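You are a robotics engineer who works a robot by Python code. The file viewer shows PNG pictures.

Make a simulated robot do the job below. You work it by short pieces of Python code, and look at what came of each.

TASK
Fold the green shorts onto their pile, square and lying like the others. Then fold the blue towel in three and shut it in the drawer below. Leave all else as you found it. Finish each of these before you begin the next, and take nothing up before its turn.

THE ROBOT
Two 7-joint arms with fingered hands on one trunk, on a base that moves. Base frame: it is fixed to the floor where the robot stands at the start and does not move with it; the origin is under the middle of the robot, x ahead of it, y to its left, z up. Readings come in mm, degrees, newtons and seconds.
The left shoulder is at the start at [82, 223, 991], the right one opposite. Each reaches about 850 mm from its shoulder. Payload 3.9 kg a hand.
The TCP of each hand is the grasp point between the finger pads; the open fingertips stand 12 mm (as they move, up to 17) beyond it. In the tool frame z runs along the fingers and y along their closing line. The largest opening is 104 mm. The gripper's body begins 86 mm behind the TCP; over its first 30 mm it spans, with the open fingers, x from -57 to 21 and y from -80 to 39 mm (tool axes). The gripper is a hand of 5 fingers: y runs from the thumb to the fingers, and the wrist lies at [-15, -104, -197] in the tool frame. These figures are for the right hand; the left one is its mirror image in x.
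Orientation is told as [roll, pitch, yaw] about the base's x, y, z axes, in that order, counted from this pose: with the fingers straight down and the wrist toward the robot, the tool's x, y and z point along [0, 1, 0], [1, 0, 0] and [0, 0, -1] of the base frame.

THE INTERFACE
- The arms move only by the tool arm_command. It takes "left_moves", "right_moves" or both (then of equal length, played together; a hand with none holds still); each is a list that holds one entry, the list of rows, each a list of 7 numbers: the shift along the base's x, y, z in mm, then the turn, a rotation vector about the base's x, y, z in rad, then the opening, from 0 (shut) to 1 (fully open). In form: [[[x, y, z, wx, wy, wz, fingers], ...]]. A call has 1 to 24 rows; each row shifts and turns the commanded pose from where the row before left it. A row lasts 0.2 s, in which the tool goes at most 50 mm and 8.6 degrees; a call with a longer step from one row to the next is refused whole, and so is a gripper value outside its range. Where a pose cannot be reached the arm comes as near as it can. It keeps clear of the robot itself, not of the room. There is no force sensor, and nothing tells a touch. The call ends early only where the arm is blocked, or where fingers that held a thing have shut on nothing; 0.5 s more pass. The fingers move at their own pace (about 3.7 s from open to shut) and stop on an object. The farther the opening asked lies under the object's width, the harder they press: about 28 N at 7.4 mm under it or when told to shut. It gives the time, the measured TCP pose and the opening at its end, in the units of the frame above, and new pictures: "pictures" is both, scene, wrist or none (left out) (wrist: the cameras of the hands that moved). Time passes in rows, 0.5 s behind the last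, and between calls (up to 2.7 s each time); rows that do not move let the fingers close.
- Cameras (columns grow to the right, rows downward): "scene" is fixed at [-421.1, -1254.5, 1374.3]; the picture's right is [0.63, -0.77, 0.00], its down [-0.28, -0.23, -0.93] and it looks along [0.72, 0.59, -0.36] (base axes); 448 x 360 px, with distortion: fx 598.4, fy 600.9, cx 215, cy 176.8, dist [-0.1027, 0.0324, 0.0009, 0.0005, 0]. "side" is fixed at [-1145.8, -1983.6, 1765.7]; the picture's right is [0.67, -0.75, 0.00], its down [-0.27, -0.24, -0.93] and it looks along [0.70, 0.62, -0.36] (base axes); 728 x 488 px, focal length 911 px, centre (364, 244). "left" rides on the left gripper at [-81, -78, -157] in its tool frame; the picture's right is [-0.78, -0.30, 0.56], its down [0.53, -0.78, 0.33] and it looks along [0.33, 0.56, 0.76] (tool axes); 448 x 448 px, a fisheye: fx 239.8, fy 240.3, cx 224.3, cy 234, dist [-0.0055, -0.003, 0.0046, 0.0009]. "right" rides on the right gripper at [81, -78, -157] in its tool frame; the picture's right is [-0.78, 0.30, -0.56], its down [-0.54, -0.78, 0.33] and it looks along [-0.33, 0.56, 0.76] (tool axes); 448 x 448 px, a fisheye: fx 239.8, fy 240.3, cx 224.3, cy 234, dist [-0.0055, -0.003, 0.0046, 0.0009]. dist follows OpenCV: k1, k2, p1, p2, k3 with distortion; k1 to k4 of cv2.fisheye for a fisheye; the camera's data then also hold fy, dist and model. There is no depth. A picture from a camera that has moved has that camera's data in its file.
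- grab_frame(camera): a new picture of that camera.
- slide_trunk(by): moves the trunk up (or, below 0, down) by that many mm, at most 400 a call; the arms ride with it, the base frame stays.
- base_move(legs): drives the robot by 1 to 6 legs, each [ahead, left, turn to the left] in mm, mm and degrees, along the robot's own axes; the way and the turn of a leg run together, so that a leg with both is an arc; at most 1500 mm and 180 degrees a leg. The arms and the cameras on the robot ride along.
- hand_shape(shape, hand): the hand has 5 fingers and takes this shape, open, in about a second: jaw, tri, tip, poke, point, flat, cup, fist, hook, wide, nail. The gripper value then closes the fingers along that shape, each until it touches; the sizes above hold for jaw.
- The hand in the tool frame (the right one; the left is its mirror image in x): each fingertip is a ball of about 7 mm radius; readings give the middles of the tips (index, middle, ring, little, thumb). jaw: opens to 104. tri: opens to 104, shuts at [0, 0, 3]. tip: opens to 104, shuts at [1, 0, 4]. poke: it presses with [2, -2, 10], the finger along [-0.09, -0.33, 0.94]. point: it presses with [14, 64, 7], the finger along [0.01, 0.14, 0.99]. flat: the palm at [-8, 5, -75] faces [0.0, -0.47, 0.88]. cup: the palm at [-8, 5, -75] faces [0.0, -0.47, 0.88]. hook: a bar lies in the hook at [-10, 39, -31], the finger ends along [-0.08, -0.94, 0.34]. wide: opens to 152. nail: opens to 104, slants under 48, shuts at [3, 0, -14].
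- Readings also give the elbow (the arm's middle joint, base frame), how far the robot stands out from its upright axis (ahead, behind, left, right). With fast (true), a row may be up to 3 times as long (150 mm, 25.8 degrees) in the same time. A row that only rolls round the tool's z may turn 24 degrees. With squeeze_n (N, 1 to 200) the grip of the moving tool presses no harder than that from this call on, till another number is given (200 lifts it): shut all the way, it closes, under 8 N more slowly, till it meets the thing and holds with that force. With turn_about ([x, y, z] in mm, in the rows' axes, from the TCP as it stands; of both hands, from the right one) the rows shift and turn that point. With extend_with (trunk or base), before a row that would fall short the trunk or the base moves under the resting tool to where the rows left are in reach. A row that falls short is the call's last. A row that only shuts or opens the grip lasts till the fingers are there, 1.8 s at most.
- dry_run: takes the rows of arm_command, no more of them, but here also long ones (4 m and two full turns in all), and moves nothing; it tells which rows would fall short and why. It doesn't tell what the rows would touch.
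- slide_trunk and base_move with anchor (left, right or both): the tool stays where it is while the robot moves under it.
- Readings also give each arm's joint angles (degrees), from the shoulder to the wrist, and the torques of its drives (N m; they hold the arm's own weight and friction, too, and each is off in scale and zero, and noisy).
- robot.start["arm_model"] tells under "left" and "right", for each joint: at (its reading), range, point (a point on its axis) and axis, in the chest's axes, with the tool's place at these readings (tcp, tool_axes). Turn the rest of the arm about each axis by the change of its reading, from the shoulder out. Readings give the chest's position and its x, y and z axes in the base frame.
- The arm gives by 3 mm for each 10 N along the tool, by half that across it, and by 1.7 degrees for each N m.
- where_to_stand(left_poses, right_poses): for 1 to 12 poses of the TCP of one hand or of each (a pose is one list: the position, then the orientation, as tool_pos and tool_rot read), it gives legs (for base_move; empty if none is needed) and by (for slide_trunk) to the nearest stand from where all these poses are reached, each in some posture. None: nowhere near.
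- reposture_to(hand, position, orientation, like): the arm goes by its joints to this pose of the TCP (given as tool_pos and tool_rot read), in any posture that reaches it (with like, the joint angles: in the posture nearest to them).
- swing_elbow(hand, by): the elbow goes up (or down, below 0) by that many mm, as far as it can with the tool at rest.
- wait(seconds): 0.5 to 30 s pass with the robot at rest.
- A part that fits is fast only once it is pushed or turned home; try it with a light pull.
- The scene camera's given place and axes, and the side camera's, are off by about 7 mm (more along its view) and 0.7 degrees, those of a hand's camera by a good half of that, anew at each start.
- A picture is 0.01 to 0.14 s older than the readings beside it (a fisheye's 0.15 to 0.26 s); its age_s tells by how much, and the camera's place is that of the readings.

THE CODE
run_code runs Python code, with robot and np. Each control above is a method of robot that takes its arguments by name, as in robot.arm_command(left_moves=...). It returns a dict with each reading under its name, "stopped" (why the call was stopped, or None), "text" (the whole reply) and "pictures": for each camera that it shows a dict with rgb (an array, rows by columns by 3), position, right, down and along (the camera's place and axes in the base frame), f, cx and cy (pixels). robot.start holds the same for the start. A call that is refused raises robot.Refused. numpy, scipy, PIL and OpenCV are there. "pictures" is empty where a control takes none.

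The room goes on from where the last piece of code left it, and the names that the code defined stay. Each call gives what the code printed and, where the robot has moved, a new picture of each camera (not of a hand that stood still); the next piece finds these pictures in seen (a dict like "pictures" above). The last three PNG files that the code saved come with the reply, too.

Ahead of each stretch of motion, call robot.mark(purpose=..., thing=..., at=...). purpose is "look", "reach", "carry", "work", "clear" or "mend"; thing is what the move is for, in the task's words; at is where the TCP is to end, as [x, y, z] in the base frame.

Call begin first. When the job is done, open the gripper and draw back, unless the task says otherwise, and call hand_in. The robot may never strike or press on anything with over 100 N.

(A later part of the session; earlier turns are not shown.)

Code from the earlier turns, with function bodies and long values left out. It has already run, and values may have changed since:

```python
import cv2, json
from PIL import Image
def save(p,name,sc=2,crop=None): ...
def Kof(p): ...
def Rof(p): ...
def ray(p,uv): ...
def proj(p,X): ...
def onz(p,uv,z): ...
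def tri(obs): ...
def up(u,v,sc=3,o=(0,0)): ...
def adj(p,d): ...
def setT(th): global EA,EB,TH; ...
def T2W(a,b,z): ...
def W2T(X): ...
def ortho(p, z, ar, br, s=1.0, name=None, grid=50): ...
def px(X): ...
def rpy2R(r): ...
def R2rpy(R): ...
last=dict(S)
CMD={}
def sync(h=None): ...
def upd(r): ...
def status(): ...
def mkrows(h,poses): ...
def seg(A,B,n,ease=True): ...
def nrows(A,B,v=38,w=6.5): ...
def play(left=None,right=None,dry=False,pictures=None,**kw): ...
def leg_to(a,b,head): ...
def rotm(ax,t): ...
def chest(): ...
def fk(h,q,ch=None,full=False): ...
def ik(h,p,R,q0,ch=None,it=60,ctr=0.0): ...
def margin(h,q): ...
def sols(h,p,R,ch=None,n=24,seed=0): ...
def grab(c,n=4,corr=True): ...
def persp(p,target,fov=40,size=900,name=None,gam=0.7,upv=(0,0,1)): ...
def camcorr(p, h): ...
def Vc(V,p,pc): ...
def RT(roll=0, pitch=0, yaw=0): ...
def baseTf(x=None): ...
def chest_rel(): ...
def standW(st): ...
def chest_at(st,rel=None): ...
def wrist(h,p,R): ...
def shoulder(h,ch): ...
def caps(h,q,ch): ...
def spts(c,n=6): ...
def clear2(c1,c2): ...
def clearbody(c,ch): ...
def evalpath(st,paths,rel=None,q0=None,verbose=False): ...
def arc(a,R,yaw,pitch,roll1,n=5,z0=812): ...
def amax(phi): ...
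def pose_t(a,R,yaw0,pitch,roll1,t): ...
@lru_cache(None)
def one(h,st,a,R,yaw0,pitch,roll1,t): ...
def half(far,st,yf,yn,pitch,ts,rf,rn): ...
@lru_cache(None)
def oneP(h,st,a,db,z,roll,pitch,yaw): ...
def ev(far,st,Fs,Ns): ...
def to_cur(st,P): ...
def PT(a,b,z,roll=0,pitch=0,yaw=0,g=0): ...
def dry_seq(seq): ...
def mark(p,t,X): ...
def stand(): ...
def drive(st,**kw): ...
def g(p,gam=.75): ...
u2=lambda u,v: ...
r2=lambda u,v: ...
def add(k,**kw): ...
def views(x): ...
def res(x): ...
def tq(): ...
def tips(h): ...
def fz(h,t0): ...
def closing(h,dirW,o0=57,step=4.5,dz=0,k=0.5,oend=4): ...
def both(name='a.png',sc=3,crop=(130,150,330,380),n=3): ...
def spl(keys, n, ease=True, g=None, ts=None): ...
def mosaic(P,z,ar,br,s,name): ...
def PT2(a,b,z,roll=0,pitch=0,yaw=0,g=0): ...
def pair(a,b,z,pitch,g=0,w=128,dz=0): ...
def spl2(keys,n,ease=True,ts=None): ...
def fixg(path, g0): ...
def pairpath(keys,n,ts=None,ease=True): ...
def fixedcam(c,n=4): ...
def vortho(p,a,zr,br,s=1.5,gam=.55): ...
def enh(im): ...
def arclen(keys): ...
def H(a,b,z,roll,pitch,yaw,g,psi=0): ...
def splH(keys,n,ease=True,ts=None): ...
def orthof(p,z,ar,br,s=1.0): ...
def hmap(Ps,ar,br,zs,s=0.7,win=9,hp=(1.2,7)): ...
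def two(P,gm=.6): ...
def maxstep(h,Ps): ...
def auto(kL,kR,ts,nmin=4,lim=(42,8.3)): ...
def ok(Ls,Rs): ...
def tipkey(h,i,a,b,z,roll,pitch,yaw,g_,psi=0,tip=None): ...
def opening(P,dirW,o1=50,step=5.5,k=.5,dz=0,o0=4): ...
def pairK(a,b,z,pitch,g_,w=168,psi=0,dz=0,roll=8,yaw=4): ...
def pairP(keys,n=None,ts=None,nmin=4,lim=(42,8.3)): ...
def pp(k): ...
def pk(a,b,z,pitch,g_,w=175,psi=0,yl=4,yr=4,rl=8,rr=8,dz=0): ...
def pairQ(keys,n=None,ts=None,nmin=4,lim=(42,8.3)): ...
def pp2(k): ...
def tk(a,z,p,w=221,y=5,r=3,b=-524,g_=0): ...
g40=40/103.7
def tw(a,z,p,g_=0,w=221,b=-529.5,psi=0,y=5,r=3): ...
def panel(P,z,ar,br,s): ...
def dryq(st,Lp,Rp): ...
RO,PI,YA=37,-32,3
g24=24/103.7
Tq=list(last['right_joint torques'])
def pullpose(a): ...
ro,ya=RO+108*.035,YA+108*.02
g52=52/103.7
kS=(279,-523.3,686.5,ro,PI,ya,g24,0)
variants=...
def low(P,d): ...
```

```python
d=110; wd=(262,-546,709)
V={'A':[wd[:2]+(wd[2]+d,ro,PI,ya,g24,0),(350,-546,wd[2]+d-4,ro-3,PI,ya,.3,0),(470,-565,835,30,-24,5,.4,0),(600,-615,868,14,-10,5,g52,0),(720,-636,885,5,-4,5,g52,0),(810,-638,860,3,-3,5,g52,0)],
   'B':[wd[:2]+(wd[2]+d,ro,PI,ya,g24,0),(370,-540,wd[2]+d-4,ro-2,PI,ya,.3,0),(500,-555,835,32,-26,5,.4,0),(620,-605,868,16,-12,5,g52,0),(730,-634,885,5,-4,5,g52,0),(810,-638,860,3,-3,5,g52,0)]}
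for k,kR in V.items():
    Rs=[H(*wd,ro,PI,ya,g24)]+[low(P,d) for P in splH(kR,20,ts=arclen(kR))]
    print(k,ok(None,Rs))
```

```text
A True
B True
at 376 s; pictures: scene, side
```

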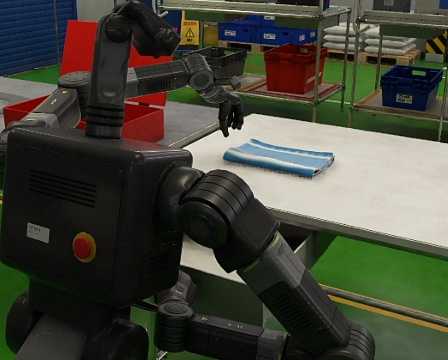

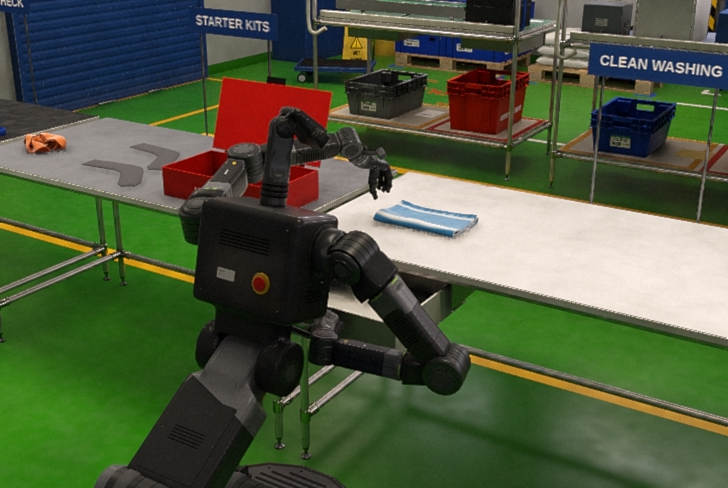

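```python
P0_=H(278,-523.3,686.5,ro,PI,ya,0); P1_=H(278,-523.3,686.5,ro,PI,ya,g24)
Rs=[P0_,P1_]+splH([(278,-523.3,686.5,ro,PI,ya,g24,0),wd+(ro,PI,ya,g24,0)],3)
mark('clear','drawer',Rs[-1][0]); r=play(None,Rs); status(); print(tips('right'))
if not r['stopped'] and W2T(last['right_tool_pos'])[2]>705:
    mark('reach','blue towel',T2W(262,-546,819)); r=upd(robot.slide_trunk(by=110)); sync(); status()
    P62=both(sc=2,crop=(0,0,448,448),n=5)
```

```text
left T [ 793.2 -421.4  904.3] cmdT [ 794.1 -421.2  903.9] rot [-2.2, -8.2, 4.6] open 40.7 q [114.6, 21.8, -92.3, 63.0, 70.6, -58.8, 43.1] elb [ 424.4 -201.8 1052. ]
right T [ 262.3 -546.5  709. ] cmdT [ 262. -546.  709.] rot [38.1, -35.3, 14.5] open 23.0 q [27.5, 49.9, -108.3, 143.8, -79.5, -67.9, 114.0] elb [ 163.7 -989.5  775. ]
base T [  38.8 -529.9] 9.9 chest [  80.6 -528.4 1004.9] trunk [-127.0, 264.0] t 378.4 stopped None
[[ 277.  -538.6  720.1]
 [ 284.7 -551.9  711.2]
 [ 291.1 -566.7  706.4]
 [ 293.1 -585.9  707.3]
 [ 247.  -545.8  695.5]]
left T [ 793.5 -421.6 1012.6] cmdT [ 793.5 -421.6 1012.6] rot [-1.9, -8.3, 4.5] open 40.7 q [89.1, 8.3, -50.8, 43.1, 42.0, -67.3, 21.9] elb [ 399.6 -273.5 1098. ]
right T [ 261.2 -547.1  818.2] cmdT [ 261.2 -547.1  818.2] rot [38.1, -35.1, 14.6] open 23.0 q [-20.1, 44.8, -55.2, 141.0, -69.6, -33.1, 103.8] elb [ -20.8 -970.1  893. ]
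base T [  38.8 -529.9] 9.9 chest [  34.  -528.5 1121.7] trunk [-237.0, 154.0] t 380.4 stopped None
at 380 s; pictures: scene, right, left, side, a.png
```

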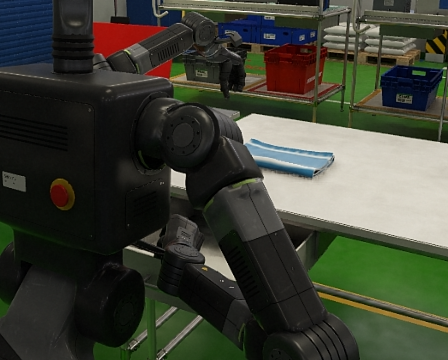

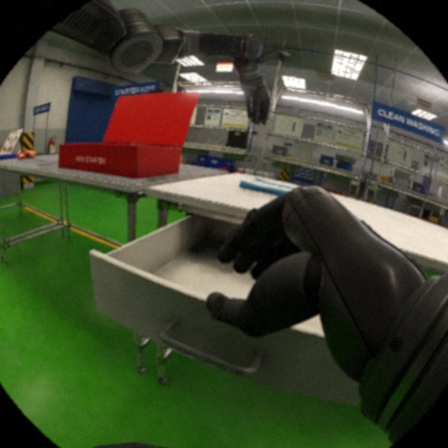

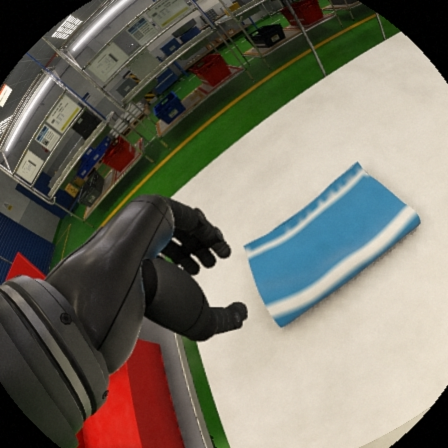

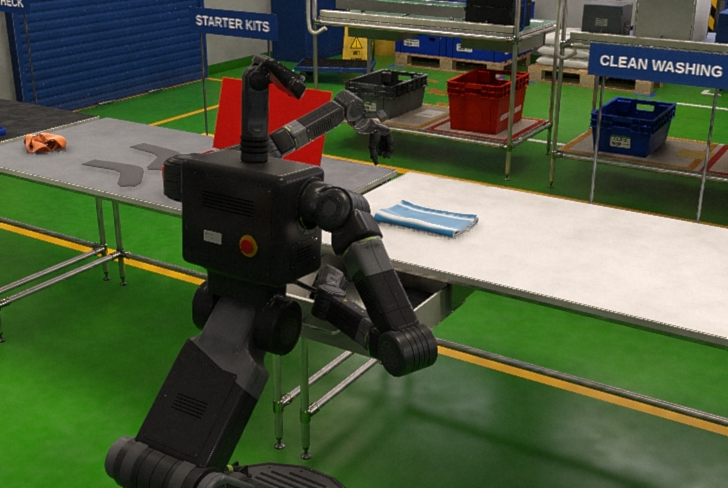

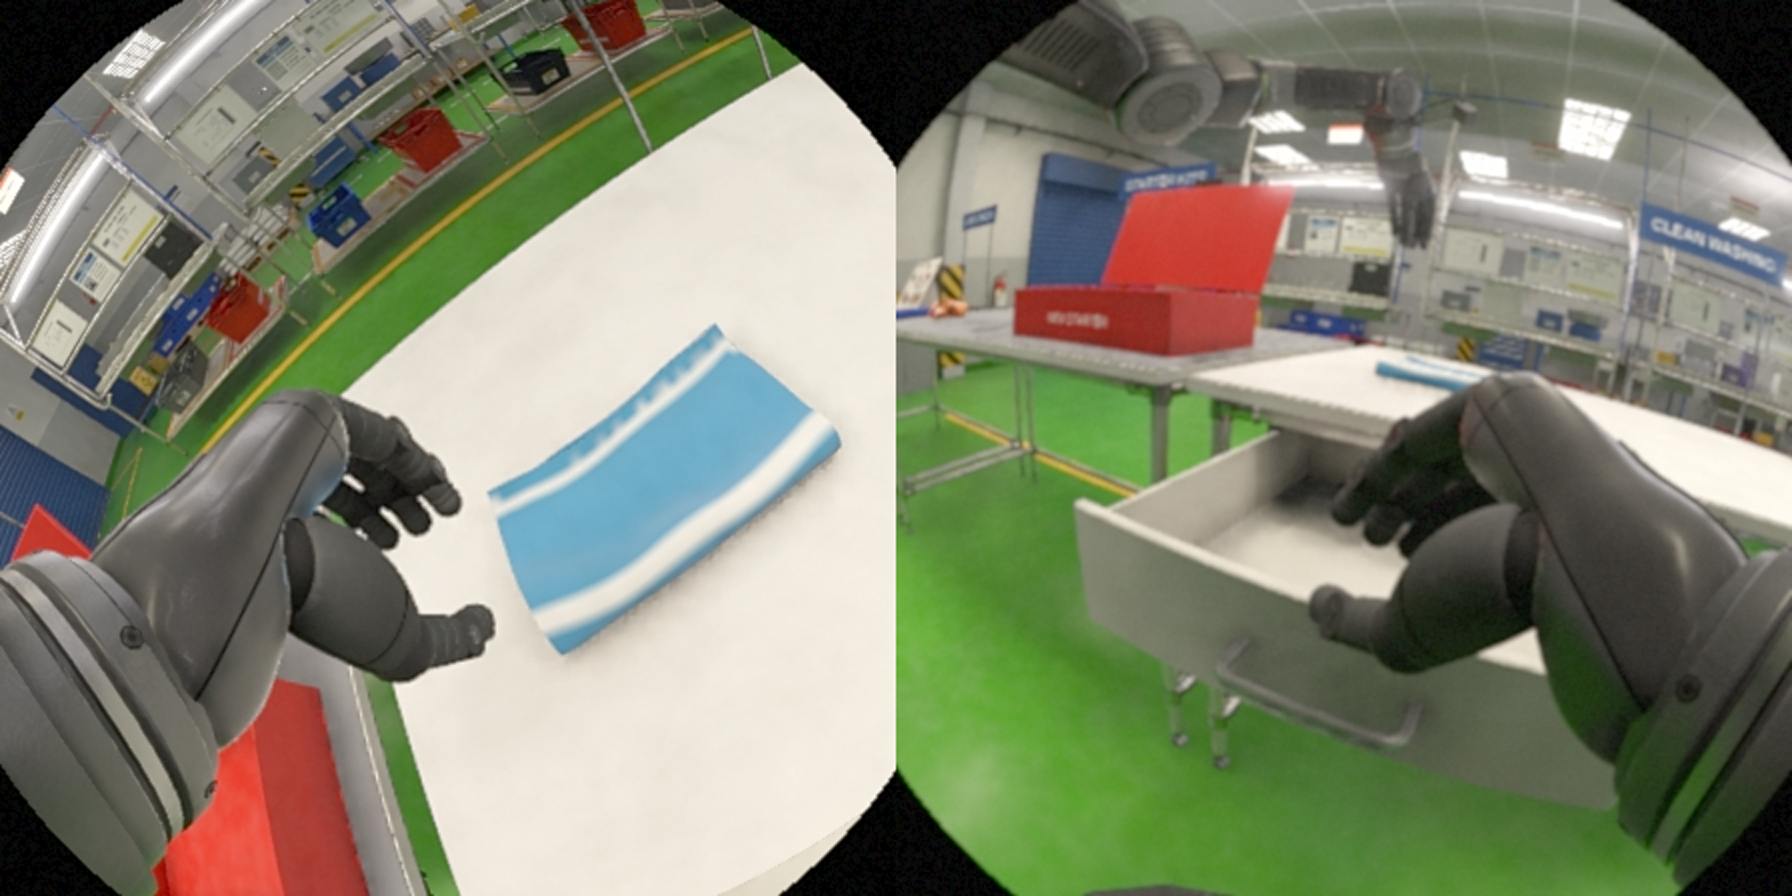

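```python
print(last['chest axes'],last['stands out'])
for a0 in (39,70,90,105):
    st=(a0,-530,0); da=a0-38.8
    kR=[(261.2+da,-547.1,818.2,ro,PI,ya,g24,0),(350+da,-546,815,ro-3,PI,ya,.3,0),(470+da*.6,-565,838,30,-24,5,.4,0),(610,-615,872,14,-10,5,g52,0),(720,-636,885,5,-4,5,g52,0),(810,-638,860,3,-3,5,g52,0)]
    Rs=splH(kR,10,ts=arclen(kR))
    seq=[pp2(tw(a,z,p,b=-527)) for a,z,p in [(826,811,-2),(848,811,-2),(820,900,-5),(760,970,-10),(620,970,-8),(540,900,-3),(535,790,0),(480,720,0),(420,665,0),(400,670,0),(420,800,0)]]
    Ls=[pp2(tw(800,900,-4))[0]]*10
    print(a0,dryq(st,Ls+[s[0] for s in seq],Rs+[s[1] for s in seq])[:420])
```

```text
[[0.9811, 0.1726, -0.0872], [-0.1732, 0.9849, 0.0006], [0.086, 0.0145, 0.9962]] [820.0, 400.0, 330.0, 520.0]
39 left hand would fall short: row 11, 12, 13 (row 11: the arm is stretched; short by 54.0 mm and 1.0 degrees; another posture of the arm reaches the last pose; with extend_with the robot looks for a place from which the rows are in reach)
right hand would fall short: row 11, 12, 13 (row 11: the arm is stretched; short by 51.0 mm and 2.0 degrees; another posture of the arm reaches the last pose; with extend_with the rob
70 left hand would fall short: row 12 (row 12: the arm is stretched; short by 17.0 mm and 0.0 degrees; another posture of the arm reaches the last pose; with extend_with the robot looks for a place from which the rows are in reach)
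right hand would fall short: row 12 (row 12: the arm is stretched; short by 18.0 mm and 0.0 degrees; another posture of the arm reaches the last pose; with extend_with the robot looks for a p
90 every row is in reach
105 left hand would fall short: row 21 (row 21: joint 4 at its end (1 is at the shoulder); short by 12.0 mm and 0.0 degrees; the last pose is in reach with the trunk moved by 50.0 mm; with extend_with the robot looks for a place from which the rows are in reach)
right hand would fall short: row 21 (row 21: joint 4 at its end (1 is at the shoulder); short by 10.0 mm and 0.0 degrees; the last pose is in reach with the trun
at 380 s; pictures: scene, side
```

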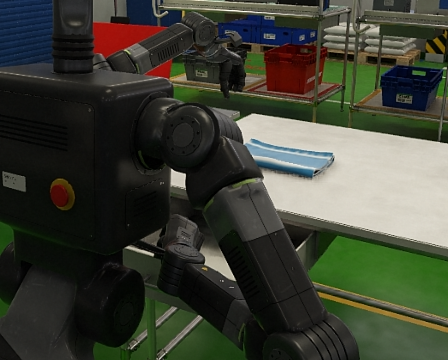

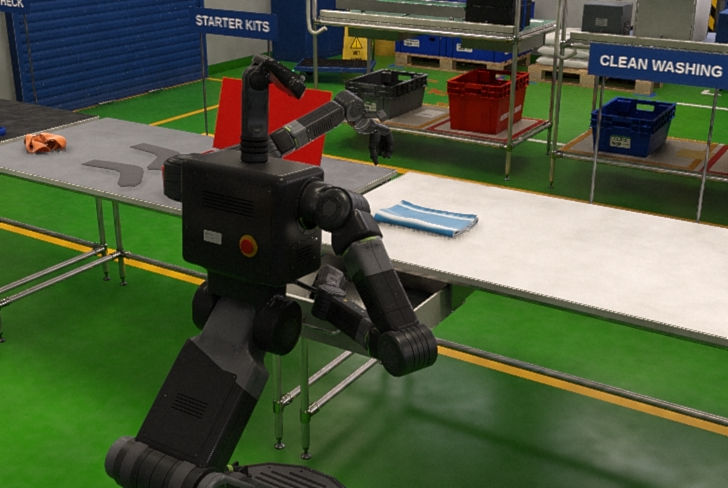

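```python
mark('reach','blue towel',T2W(315,-547,818)); r=drive((93,-529,0)); status()
qR=W2T(last['right_tool_pos']); qL=W2T(last['left_tool_pos'])
g60=62/103.7
kE=pk(*tw(829,846,-2.5,g60,b=-527,w=223))
kR=[(qR[0],qR[1],qR[2],ro,PI,ya,g24,0),(400,-546,816,ro-3,PI,ya,.3,0),(505,-565,840,30,-24,5,.42,0),(625,-615,874,14,-10,5,.55,0),(740,-636,884,5,-4,5,g60,0),kE[1]]
kL=[(qL[0],qL[1],qL[2],-3,-8,-5,g40,0)]+[tuple(np.array((qL[0],qL[1],qL[2],-3,-8,-5,g40,0))*(1-t)+np.array(kE[0])*t) for t in (.12,.33,.58,.8,1)]
Ls,Rs=auto(kL,kR,arclen(kR),nmin=16); print(len(Ls))
n1=int(len(Ls)*.42)
if not r['stopped'] and ok(Ls,Rs):
    mark('reach','blue towel',Rs[-1][0]); r=play(Ls,Rs); status(); print(tips('left'),tips('right'))
    P63=both(sc=2,crop=(0,0,448,448),n=5)
    mosaic(P63,812,(720,1020),(-720,-340),1.9,'c.png')
```

```text
left T [ 845.7 -421.3 1014.9] cmdT [ 845.7 -421.3 1014.9] rot [-2.2, -8.0, 4.5] open 40.7 q [89.4, 8.2, -50.7, 42.7, 42.3, -67.5, 21.7] elb [ 452.3 -273.7 1100. ]
right T [ 314.5 -546.6  819.4] cmdT [ 314.5 -546.6  819.4] rot [38.2, -35.2, 14.6] open 23.0 q [-20.0, 44.8, -55.3, 141.1, -69.5, -33.2, 103.7] elb [  34.1 -969.7  893. ]
base T [  90.2 -530.9] 10.0 chest [  86.7 -528.2 1121.8] trunk [-237.0, 154.0] t 382.1 stopped None
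17
left T [ 830.1 -414.9  845.7] cmdT [ 829.  -415.5  846. ] rot [-2.9, -2.8, 5.2] open 60.0 q [74.3, 9.4, -52.0, 43.7, 38.6, -58.4, 23.9] elb [ 435.3 -266.6 1017. ]
right T [ 829.8 -638.2  845.7] cmdT [ 829.  -638.5  846. ] rot [2.8, -2.7, 15.2] open 62.1 q [76.0, 10.1, -57.3, 43.3, 42.7, -57.1, 25.4] elb [ 437.1 -791.8 1025. ]
base T [  90.1 -530.9] 10.0 chest [  89.5 -527.7 1122.5] trunk [-237.0, 154.0] t 386.1 stopped None
[[ 866.5 -424.9  843.7]
 [ 869.3 -406.8  843.3]
 [ 871.5 -389.5  846.5]
 [ 872.3 -374.5  856.8]
 [ 791.2 -412.5  840.7]] [[ 866.4 -628.9  843.2]
 [ 869.5 -646.5  842.7]
 [ 871.1 -662.9  845.6]
 [ 874.1 -677.9  857.6]
 [ 791.  -641.9  840. ]]
at 386 s; pictures: scene, right, left, side, a.png, c.png
```

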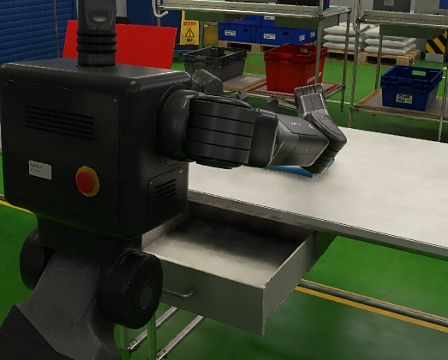

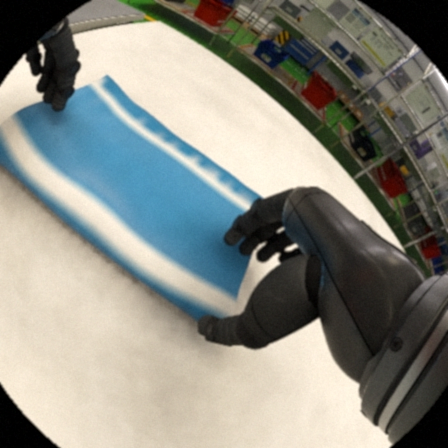

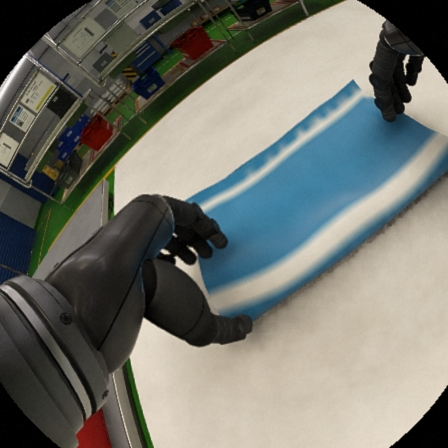

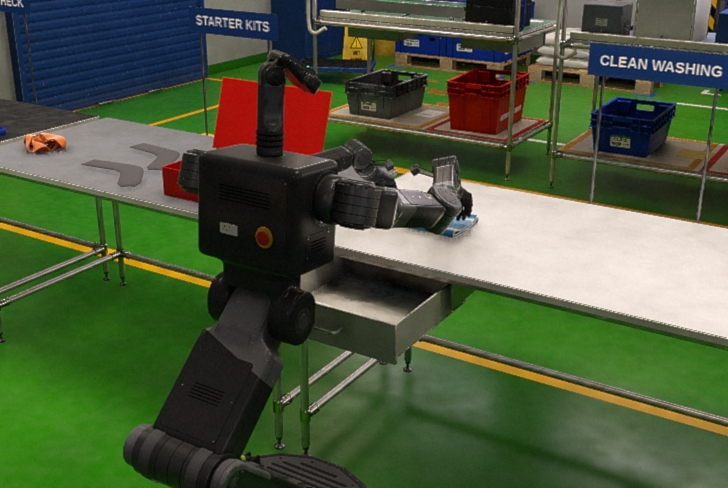

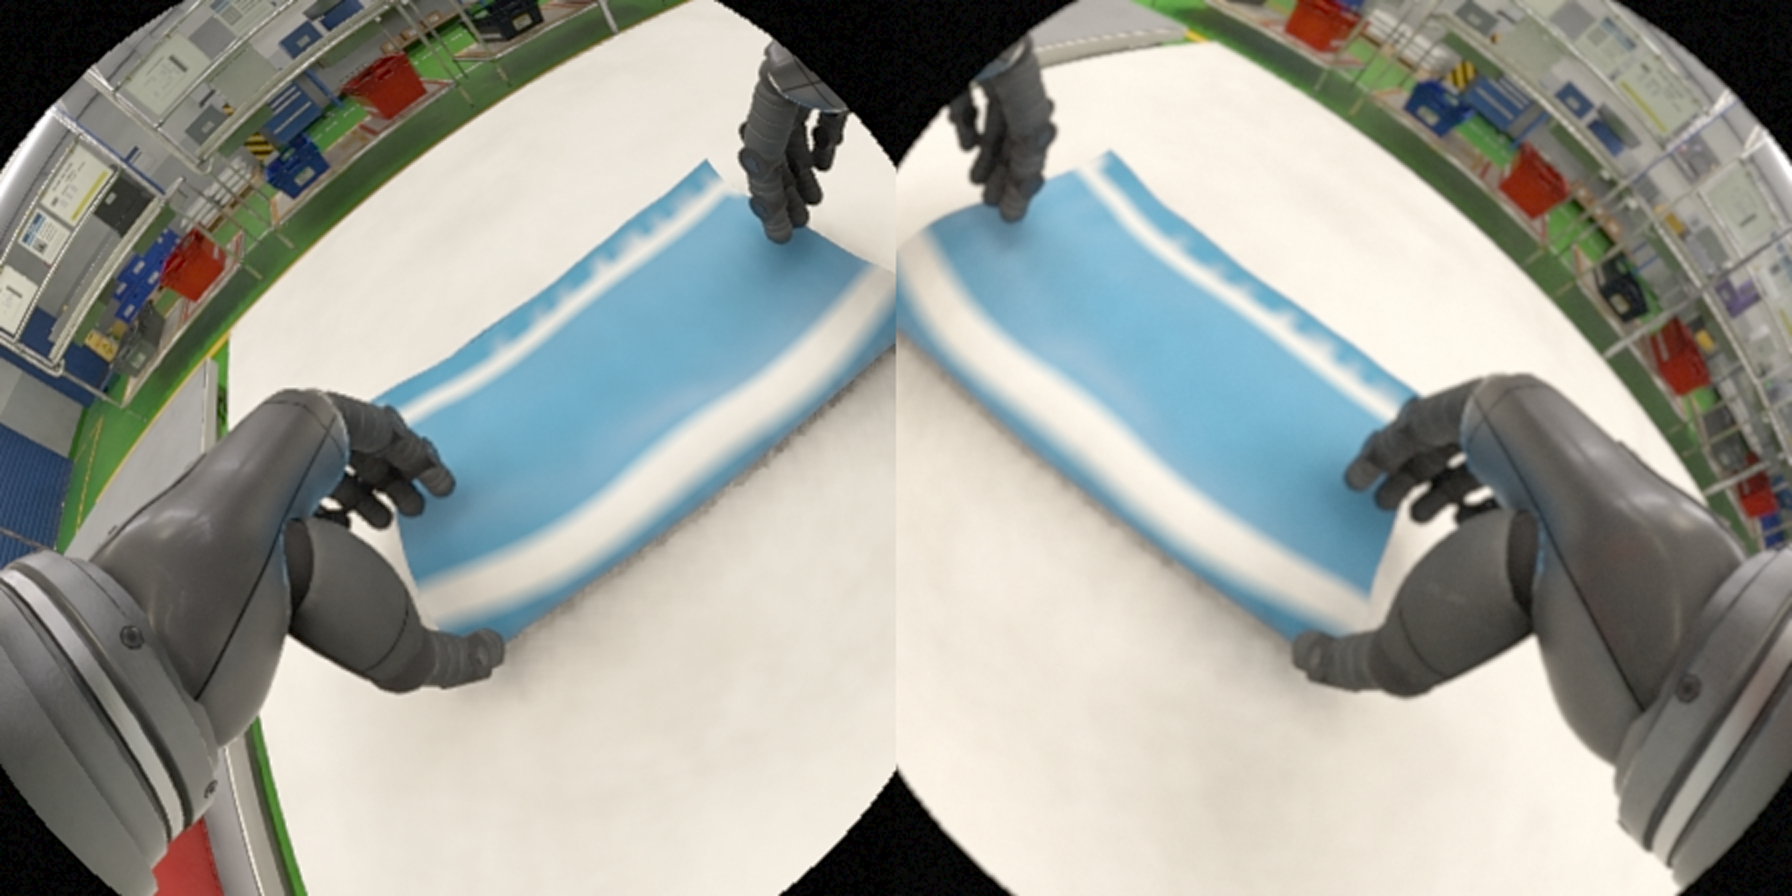

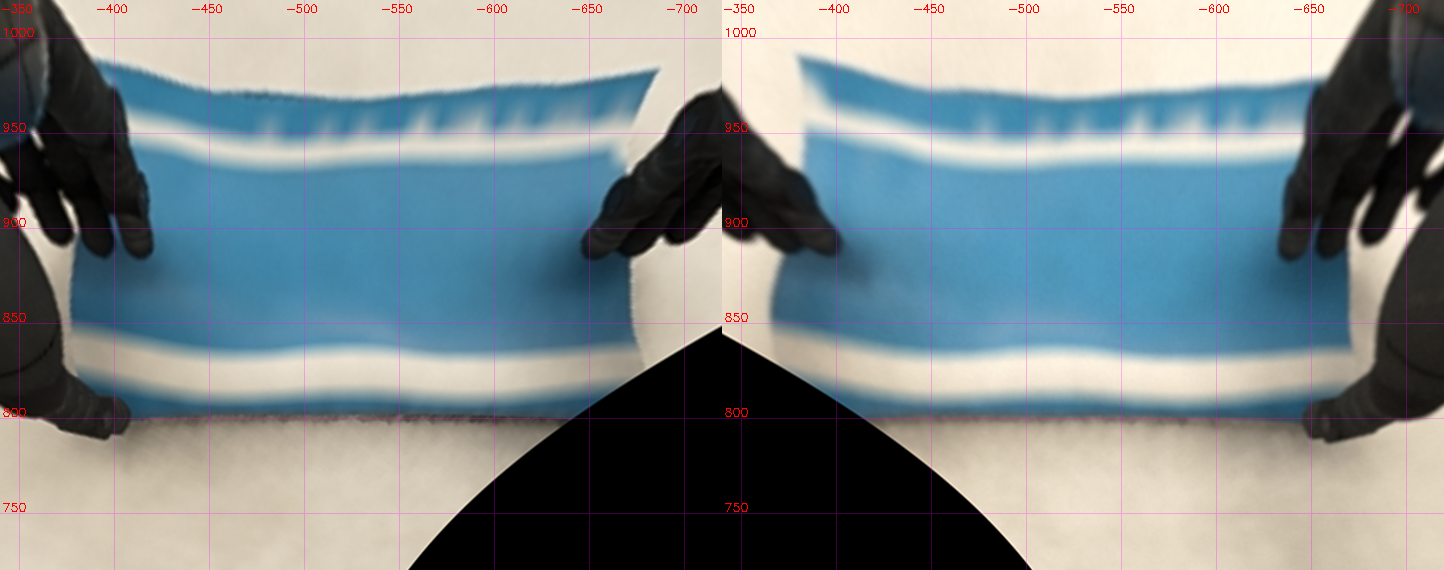

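```python
S=fixedcam('scene',8); SD=fixedcam('side',8)
VS=persp(S,T2W(450,-540,700),fov=24,size=1100,gam=.55)
VD=persp(P62['right'],T2W(450,-450,700),fov=80,size=1100,gam=.6)
def drawbox(V,name,off=(0,0,0)):
    im=V['rgb'].copy()
    def ln(p,q,c):
        U=proj(V,np.array([T2W(*(np.array(p)+off)),T2W(*(np.array(q)+off))])); cv2.line(im,tuple(int(x) for x in U[0]),tuple(int(x) for x in U[1]),c,1)
    for b in (-335,-720):
        ln((331,b,745),(640,b,745),(255,0,0)); ln((331,b,645),(640,b,645),(255,255,0))
    ln((331,-308,760),(331,-747,760),(255,0,0)); ln((315,-308,634),(315,-747,634),(255,0,0)); ln((279,-468,694),(279,-588,694),(0,255,255)); ln((640,-335,645),(640,-720,645),(255,255,0)); ln((574,-250,802),(574,-800,802),(0,255,255))
    Image.fromarray(im).save(name)
drawbox(VS,'a.png',(-6,0,0)); drawbox(VD,'b.png')
```

```text
at 386 s; pictures: a.png, b.png
```

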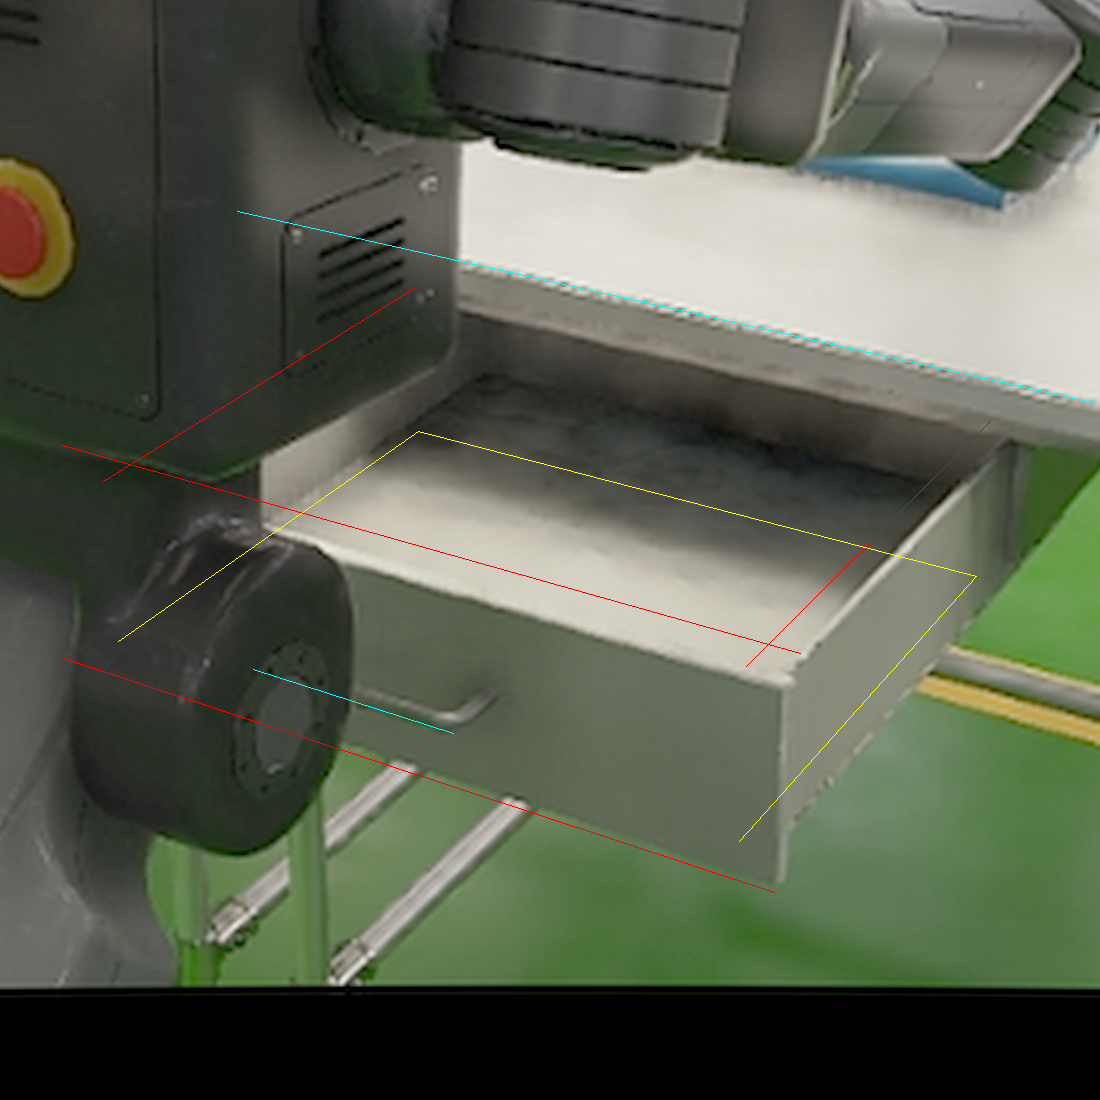

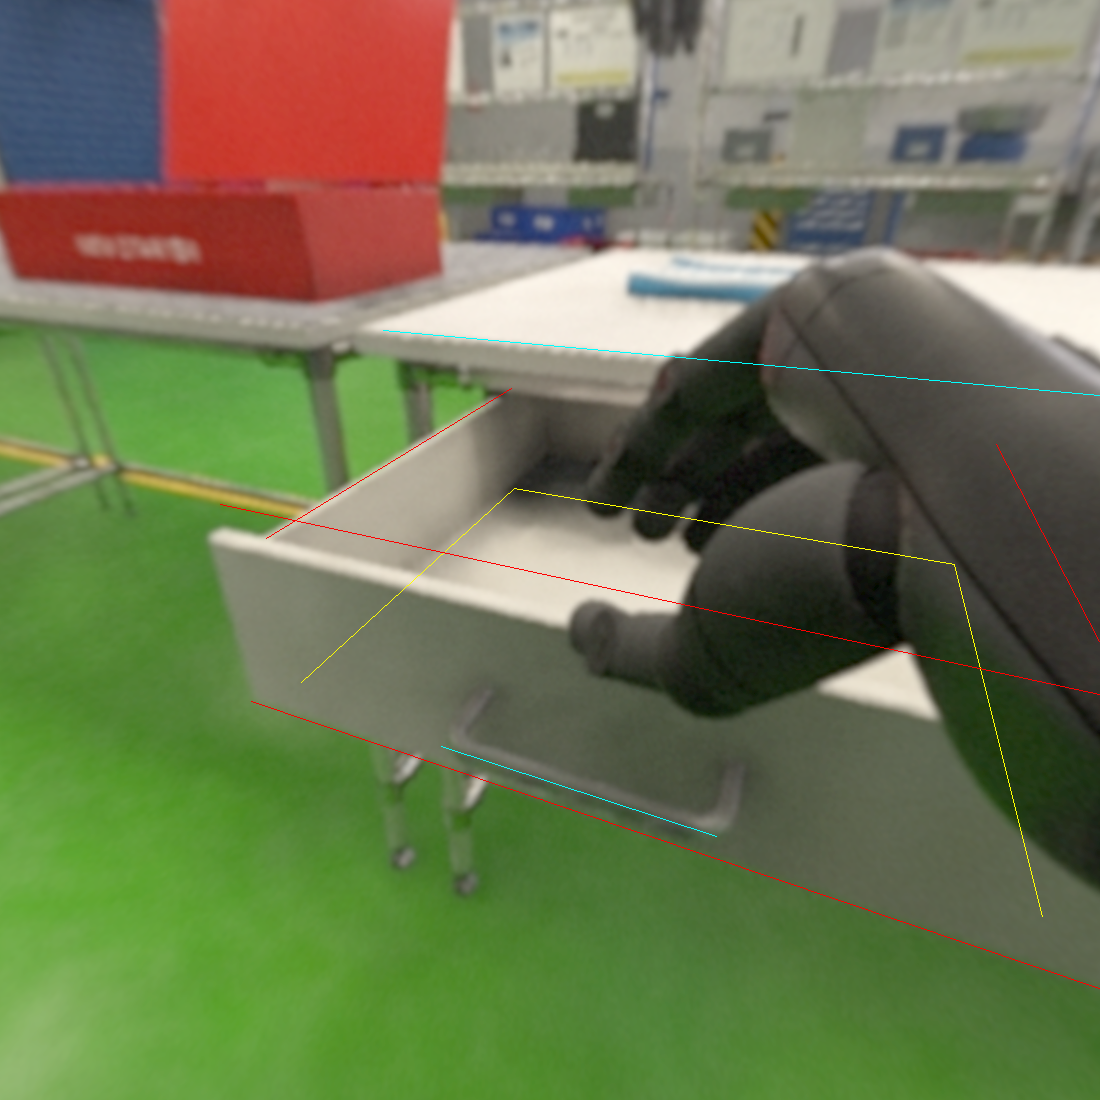

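```python
g54=54/103.7
Ls,Rs=pairQ([tw(829,846,-2.5,g60,b=-527,w=223),tw(825,812,-3,g54,b=-527,w=223)],n=4)
Ls+=[Ls[-1]]; Rs+=[Rs[-1]]
c0=dict(CMD); CMD['left']=Ls[-1]; CMD['right']=Rs[-1]
cL=closing('left',EA,o0=54,oend=8); cR=closing('right',EA,o0=54,oend=8); CMD.update(c0)
if ok(Ls+cL,Rs+cR):
    mark('reach','blue towel',cL[-1][0]); r=play(Ls+cL,Rs+cR); status(); print(tips('left'),tips('right'))
    P64=both(sc=2,crop=(0,0,448,448),n=4)
```

```text
left T [ 849.6 -417.2  818.8] cmdT [ 848.  -415.5  812. ] rot [-2.7, -3.9, 4.9] open 3.7 q [76.9, 2.1, -50.6, 25.1, 40.3, -48.0, 15.9] elb [ 441.3 -307.3 1030. ]
right T [ 849.2 -636.1  817.8] cmdT [ 848.  -638.5  812. ] rot [2.6, -3.8, 15.3] open 12.7 q [77.7, 2.4, -55.7, 24.8, 44.4, -47.1, 16.9] elb [ 442.8 -748.3 1034. ]
base T [  90.1 -530.9] 10.0 chest [  86.3 -527.7 1122.5] trunk [-237.0, 154.0] t 390.1 stopped None
[[ 857.6 -424.5  814.6]
 [ 860.4 -406.9  815.8]
 [ 855.8 -389.6  818.2]
 [ 857.9 -373.8  829.1]
 [ 837.8 -416.9  815.4]] [[ 861.3 -628.9  815.5]
 [ 864.5 -645.7  815.9]
 [ 863.1 -662.4  815.6]
 [ 863.8 -677.3  829. ]
 [ 841.5 -634.3  816.6]]
at 390 s; pictures: scene, right, left, side, a.png
```

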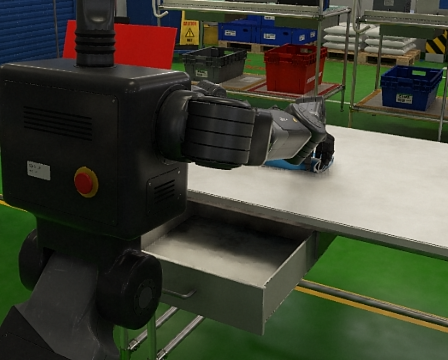

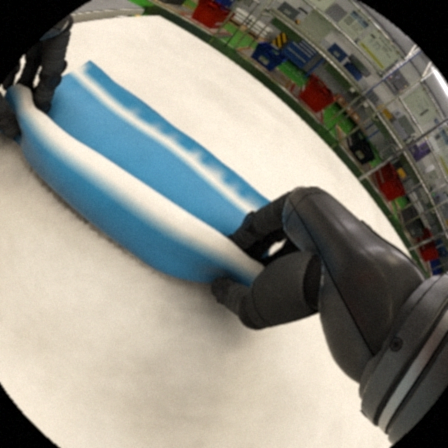

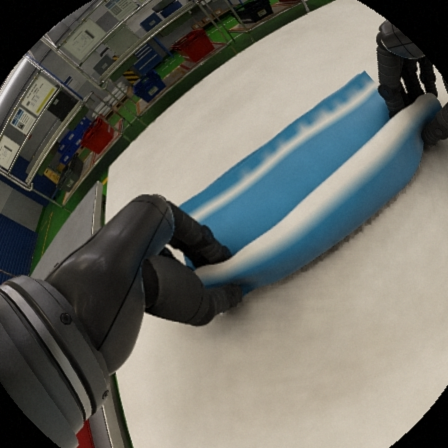

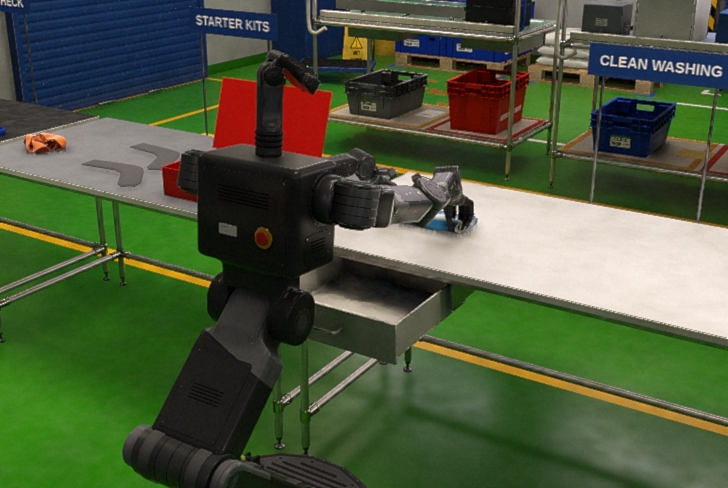

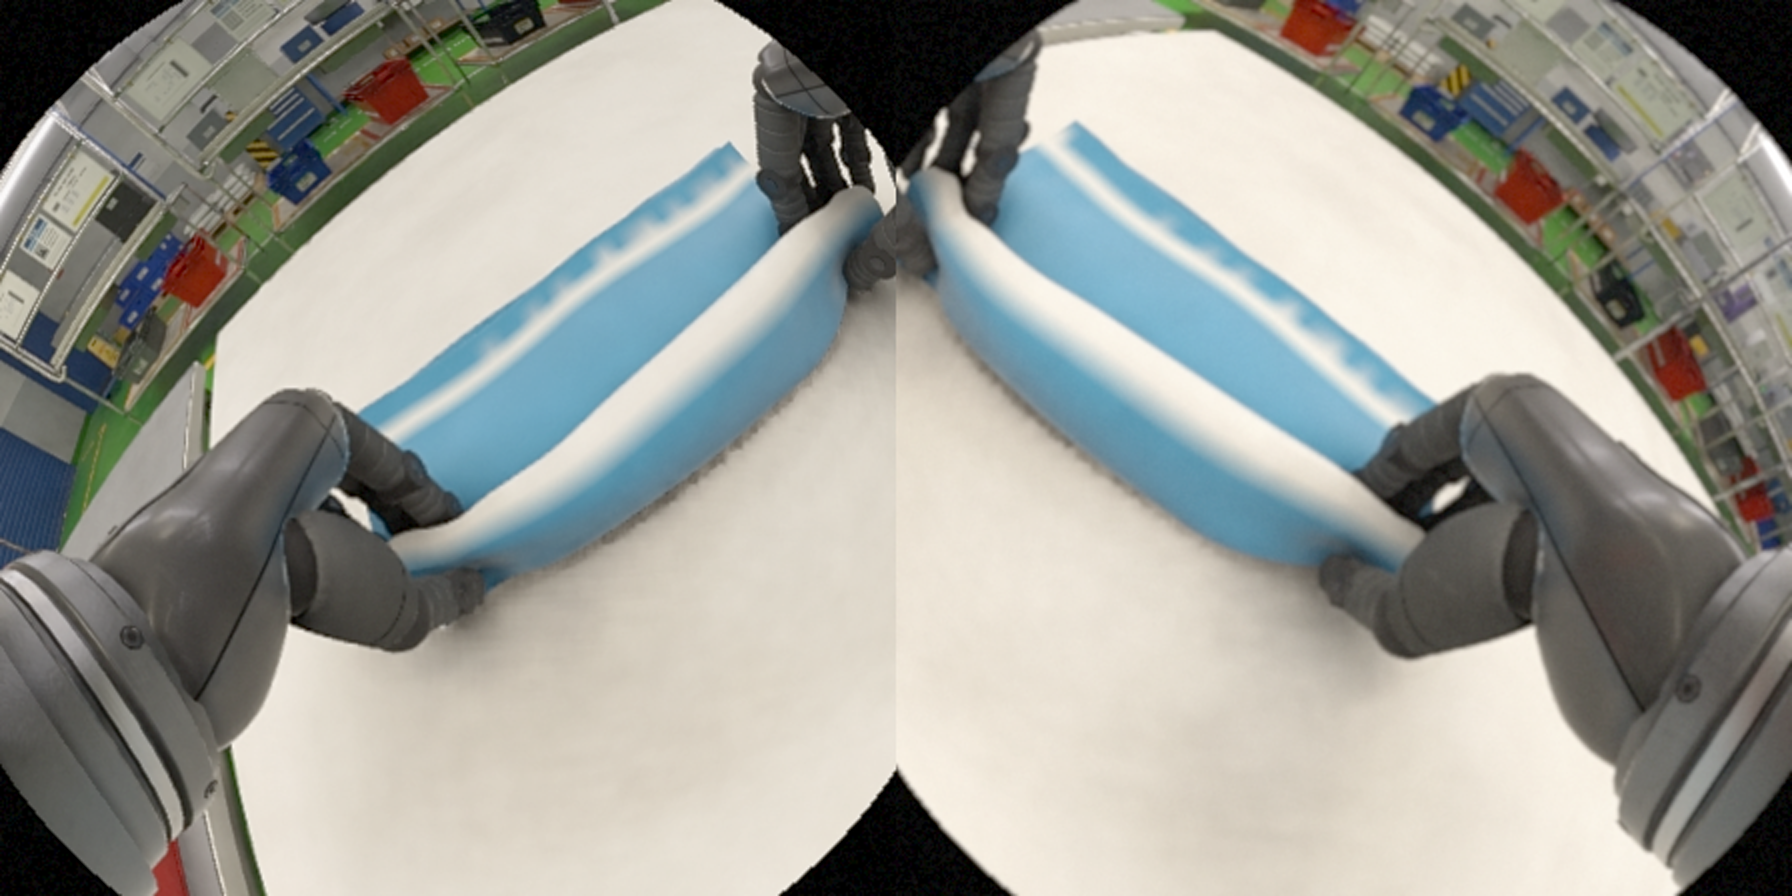

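```python
keys=[tw(848,812,-3,b=-527,w=223),tw(842,862,-5,b=-527,w=223),tw(812,925,-9,b=-527,w=224),tw(750,958,-13,b=-527.5,w=224),tw(630,950,-16,b=-528,w=224),tw(535,905,-18,b=-529,w=224)]
Ls,Rs=pairQ(keys,n=20)
nxt=[pp2(tw(a,z,p,b=-529,w=224)) for a,z,p in [(528,850,-22),(545,785,-28),(540,765,-27),(490,712,-16),(440,670,-4)]]
if ok(Ls[::2]+[x[0] for x in nxt],Rs[::2]+[x[1] for x in nxt]):
    mark('carry','blue towel',Ls[-1][0]); r=play(Ls,Rs); status()
    P65=both(sc=2,crop=(0,0,448,448),n=4)
    persp(fixedcam('scene'),T2W(520,-540,800),fov=24,size=1000,gam=.55,name='b.png')
```

```text
left T [ 535.2 -416.8  905.5] cmdT [ 535. -417.  905.] rot [-1.4, -18.2, 4.8] open 0.0 q [50.9, 39.8, -56.8, 137.1, 14.6, -92.9, 64.3] elb [ 322.2 -107.6  945. ]
right T [ 535.  -640.1  905.3] cmdT [ 535. -641.  905.] rot [1.6, -18.3, 15.2] open 8.3 q [56.1, 42.7, -62.6, 137.2, 16.3, -91.0, 69.2] elb [ 328.4 -959.6  968. ]
base T [  90.1 -530.9] 10.0 chest [  86.8 -527.7 1122.5] trunk [-237.0, 154.0] t 394.7 stopped None
at 395 s; pictures: scene, right, left, side, a.png, b.png
```

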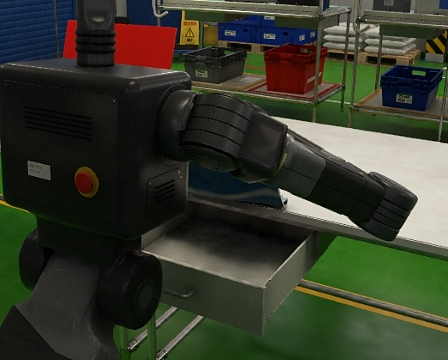

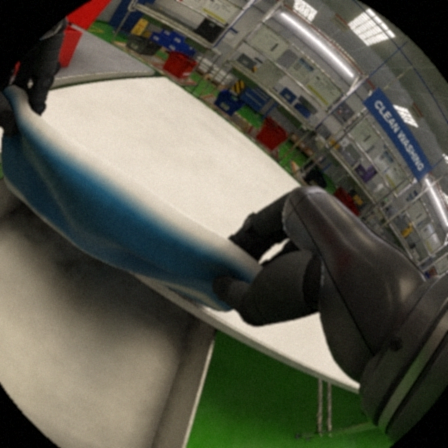

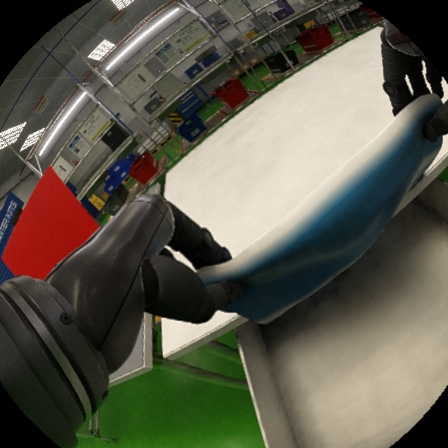

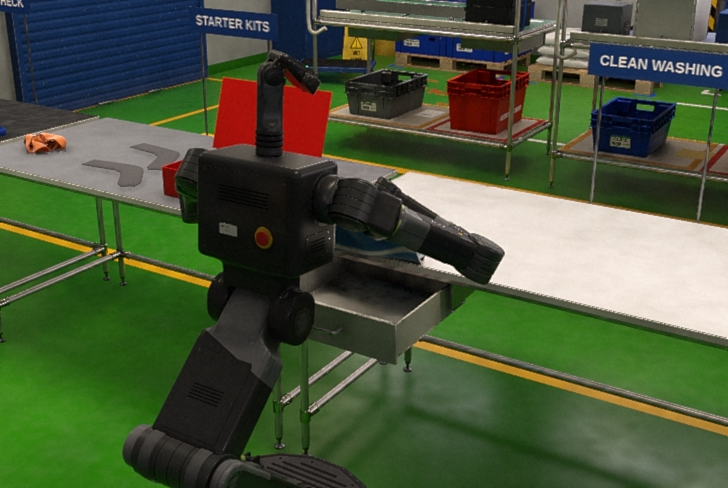

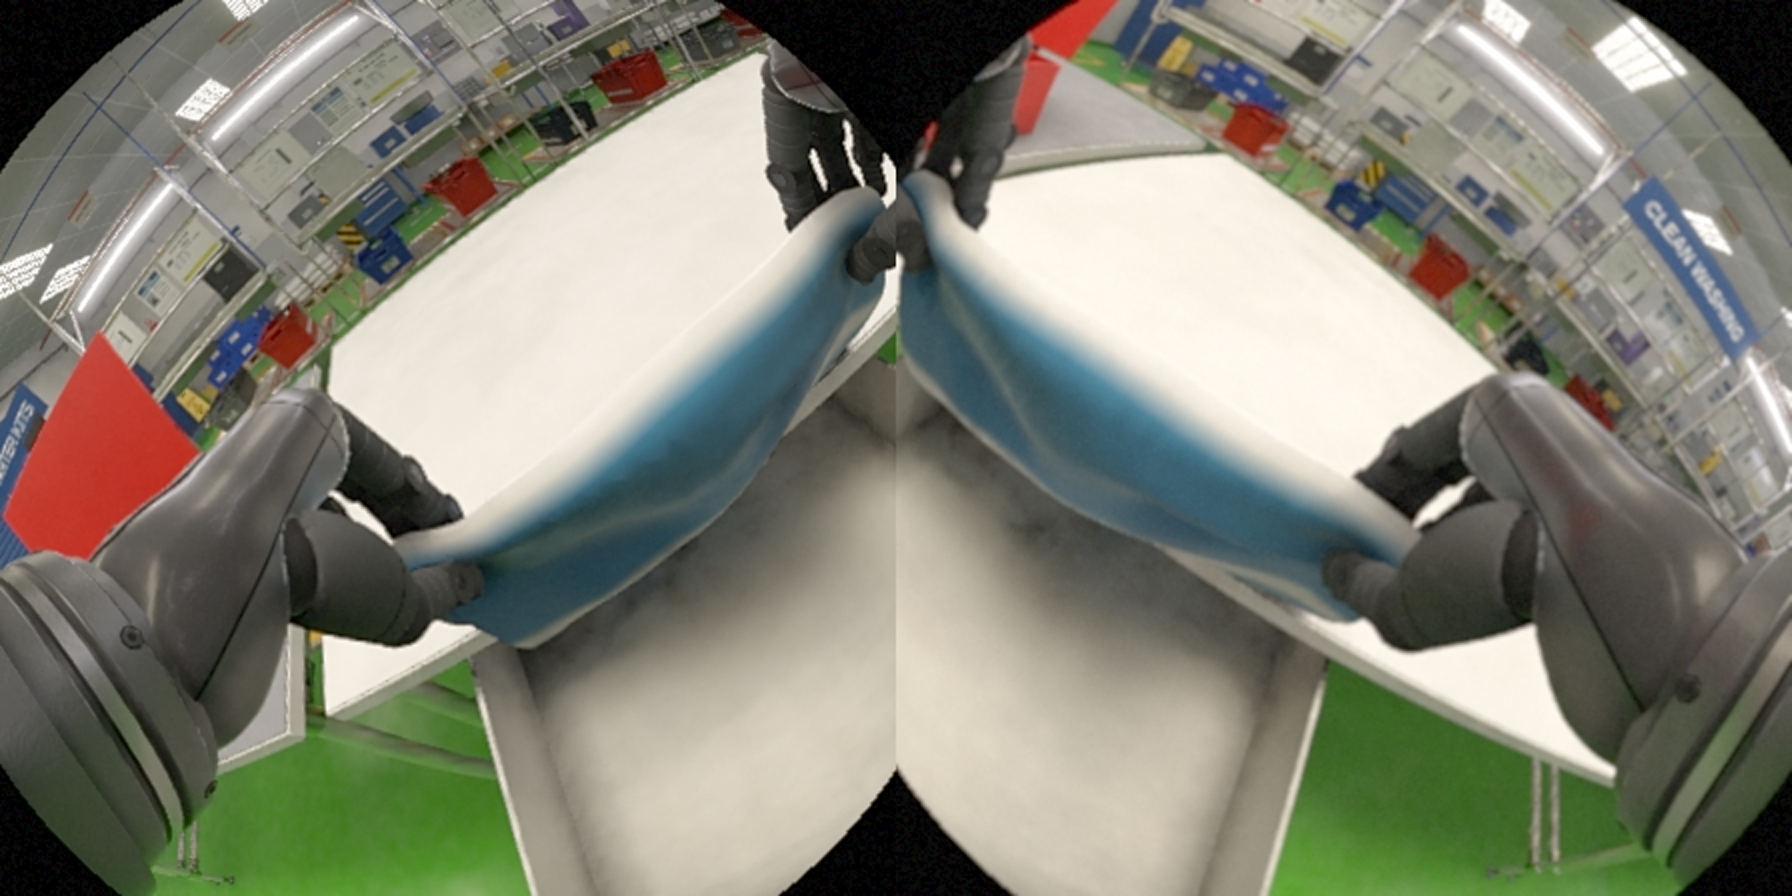

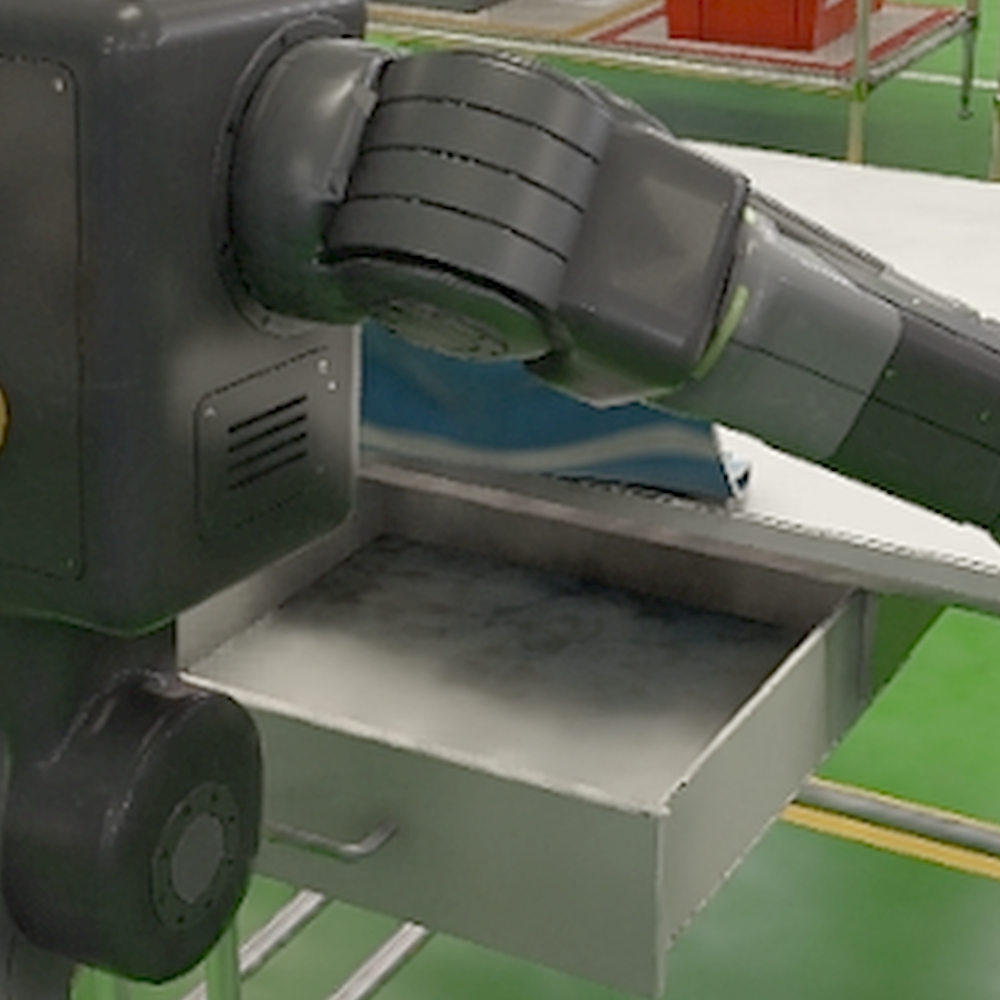

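```python
status()
```

```text
left T [ 535.2 -416.8  905.5] cmdT [ 535. -417.  905.] rot [-1.4, -18.2, 4.8] open 0.0 q [50.9, 39.8, -56.8, 137.1, 14.6, -92.9, 64.3] elb [ 322.2 -107.6  945. ]
right T [ 535.  -640.1  905.3] cmdT [ 535. -641.  905.] rot [1.6, -18.3, 15.2] open 8.3 q [56.1, 42.7, -62.6, 137.2, 16.3, -91.0, 69.2] elb [ 328.4 -959.6  968. ]
base T [  90.1 -530.9] 10.0 chest [  86.8 -527.7 1122.5] trunk [-237.0, 154.0] t 394.7 stopped None
at 395 s; pictures: none, as the robot has not moved
```

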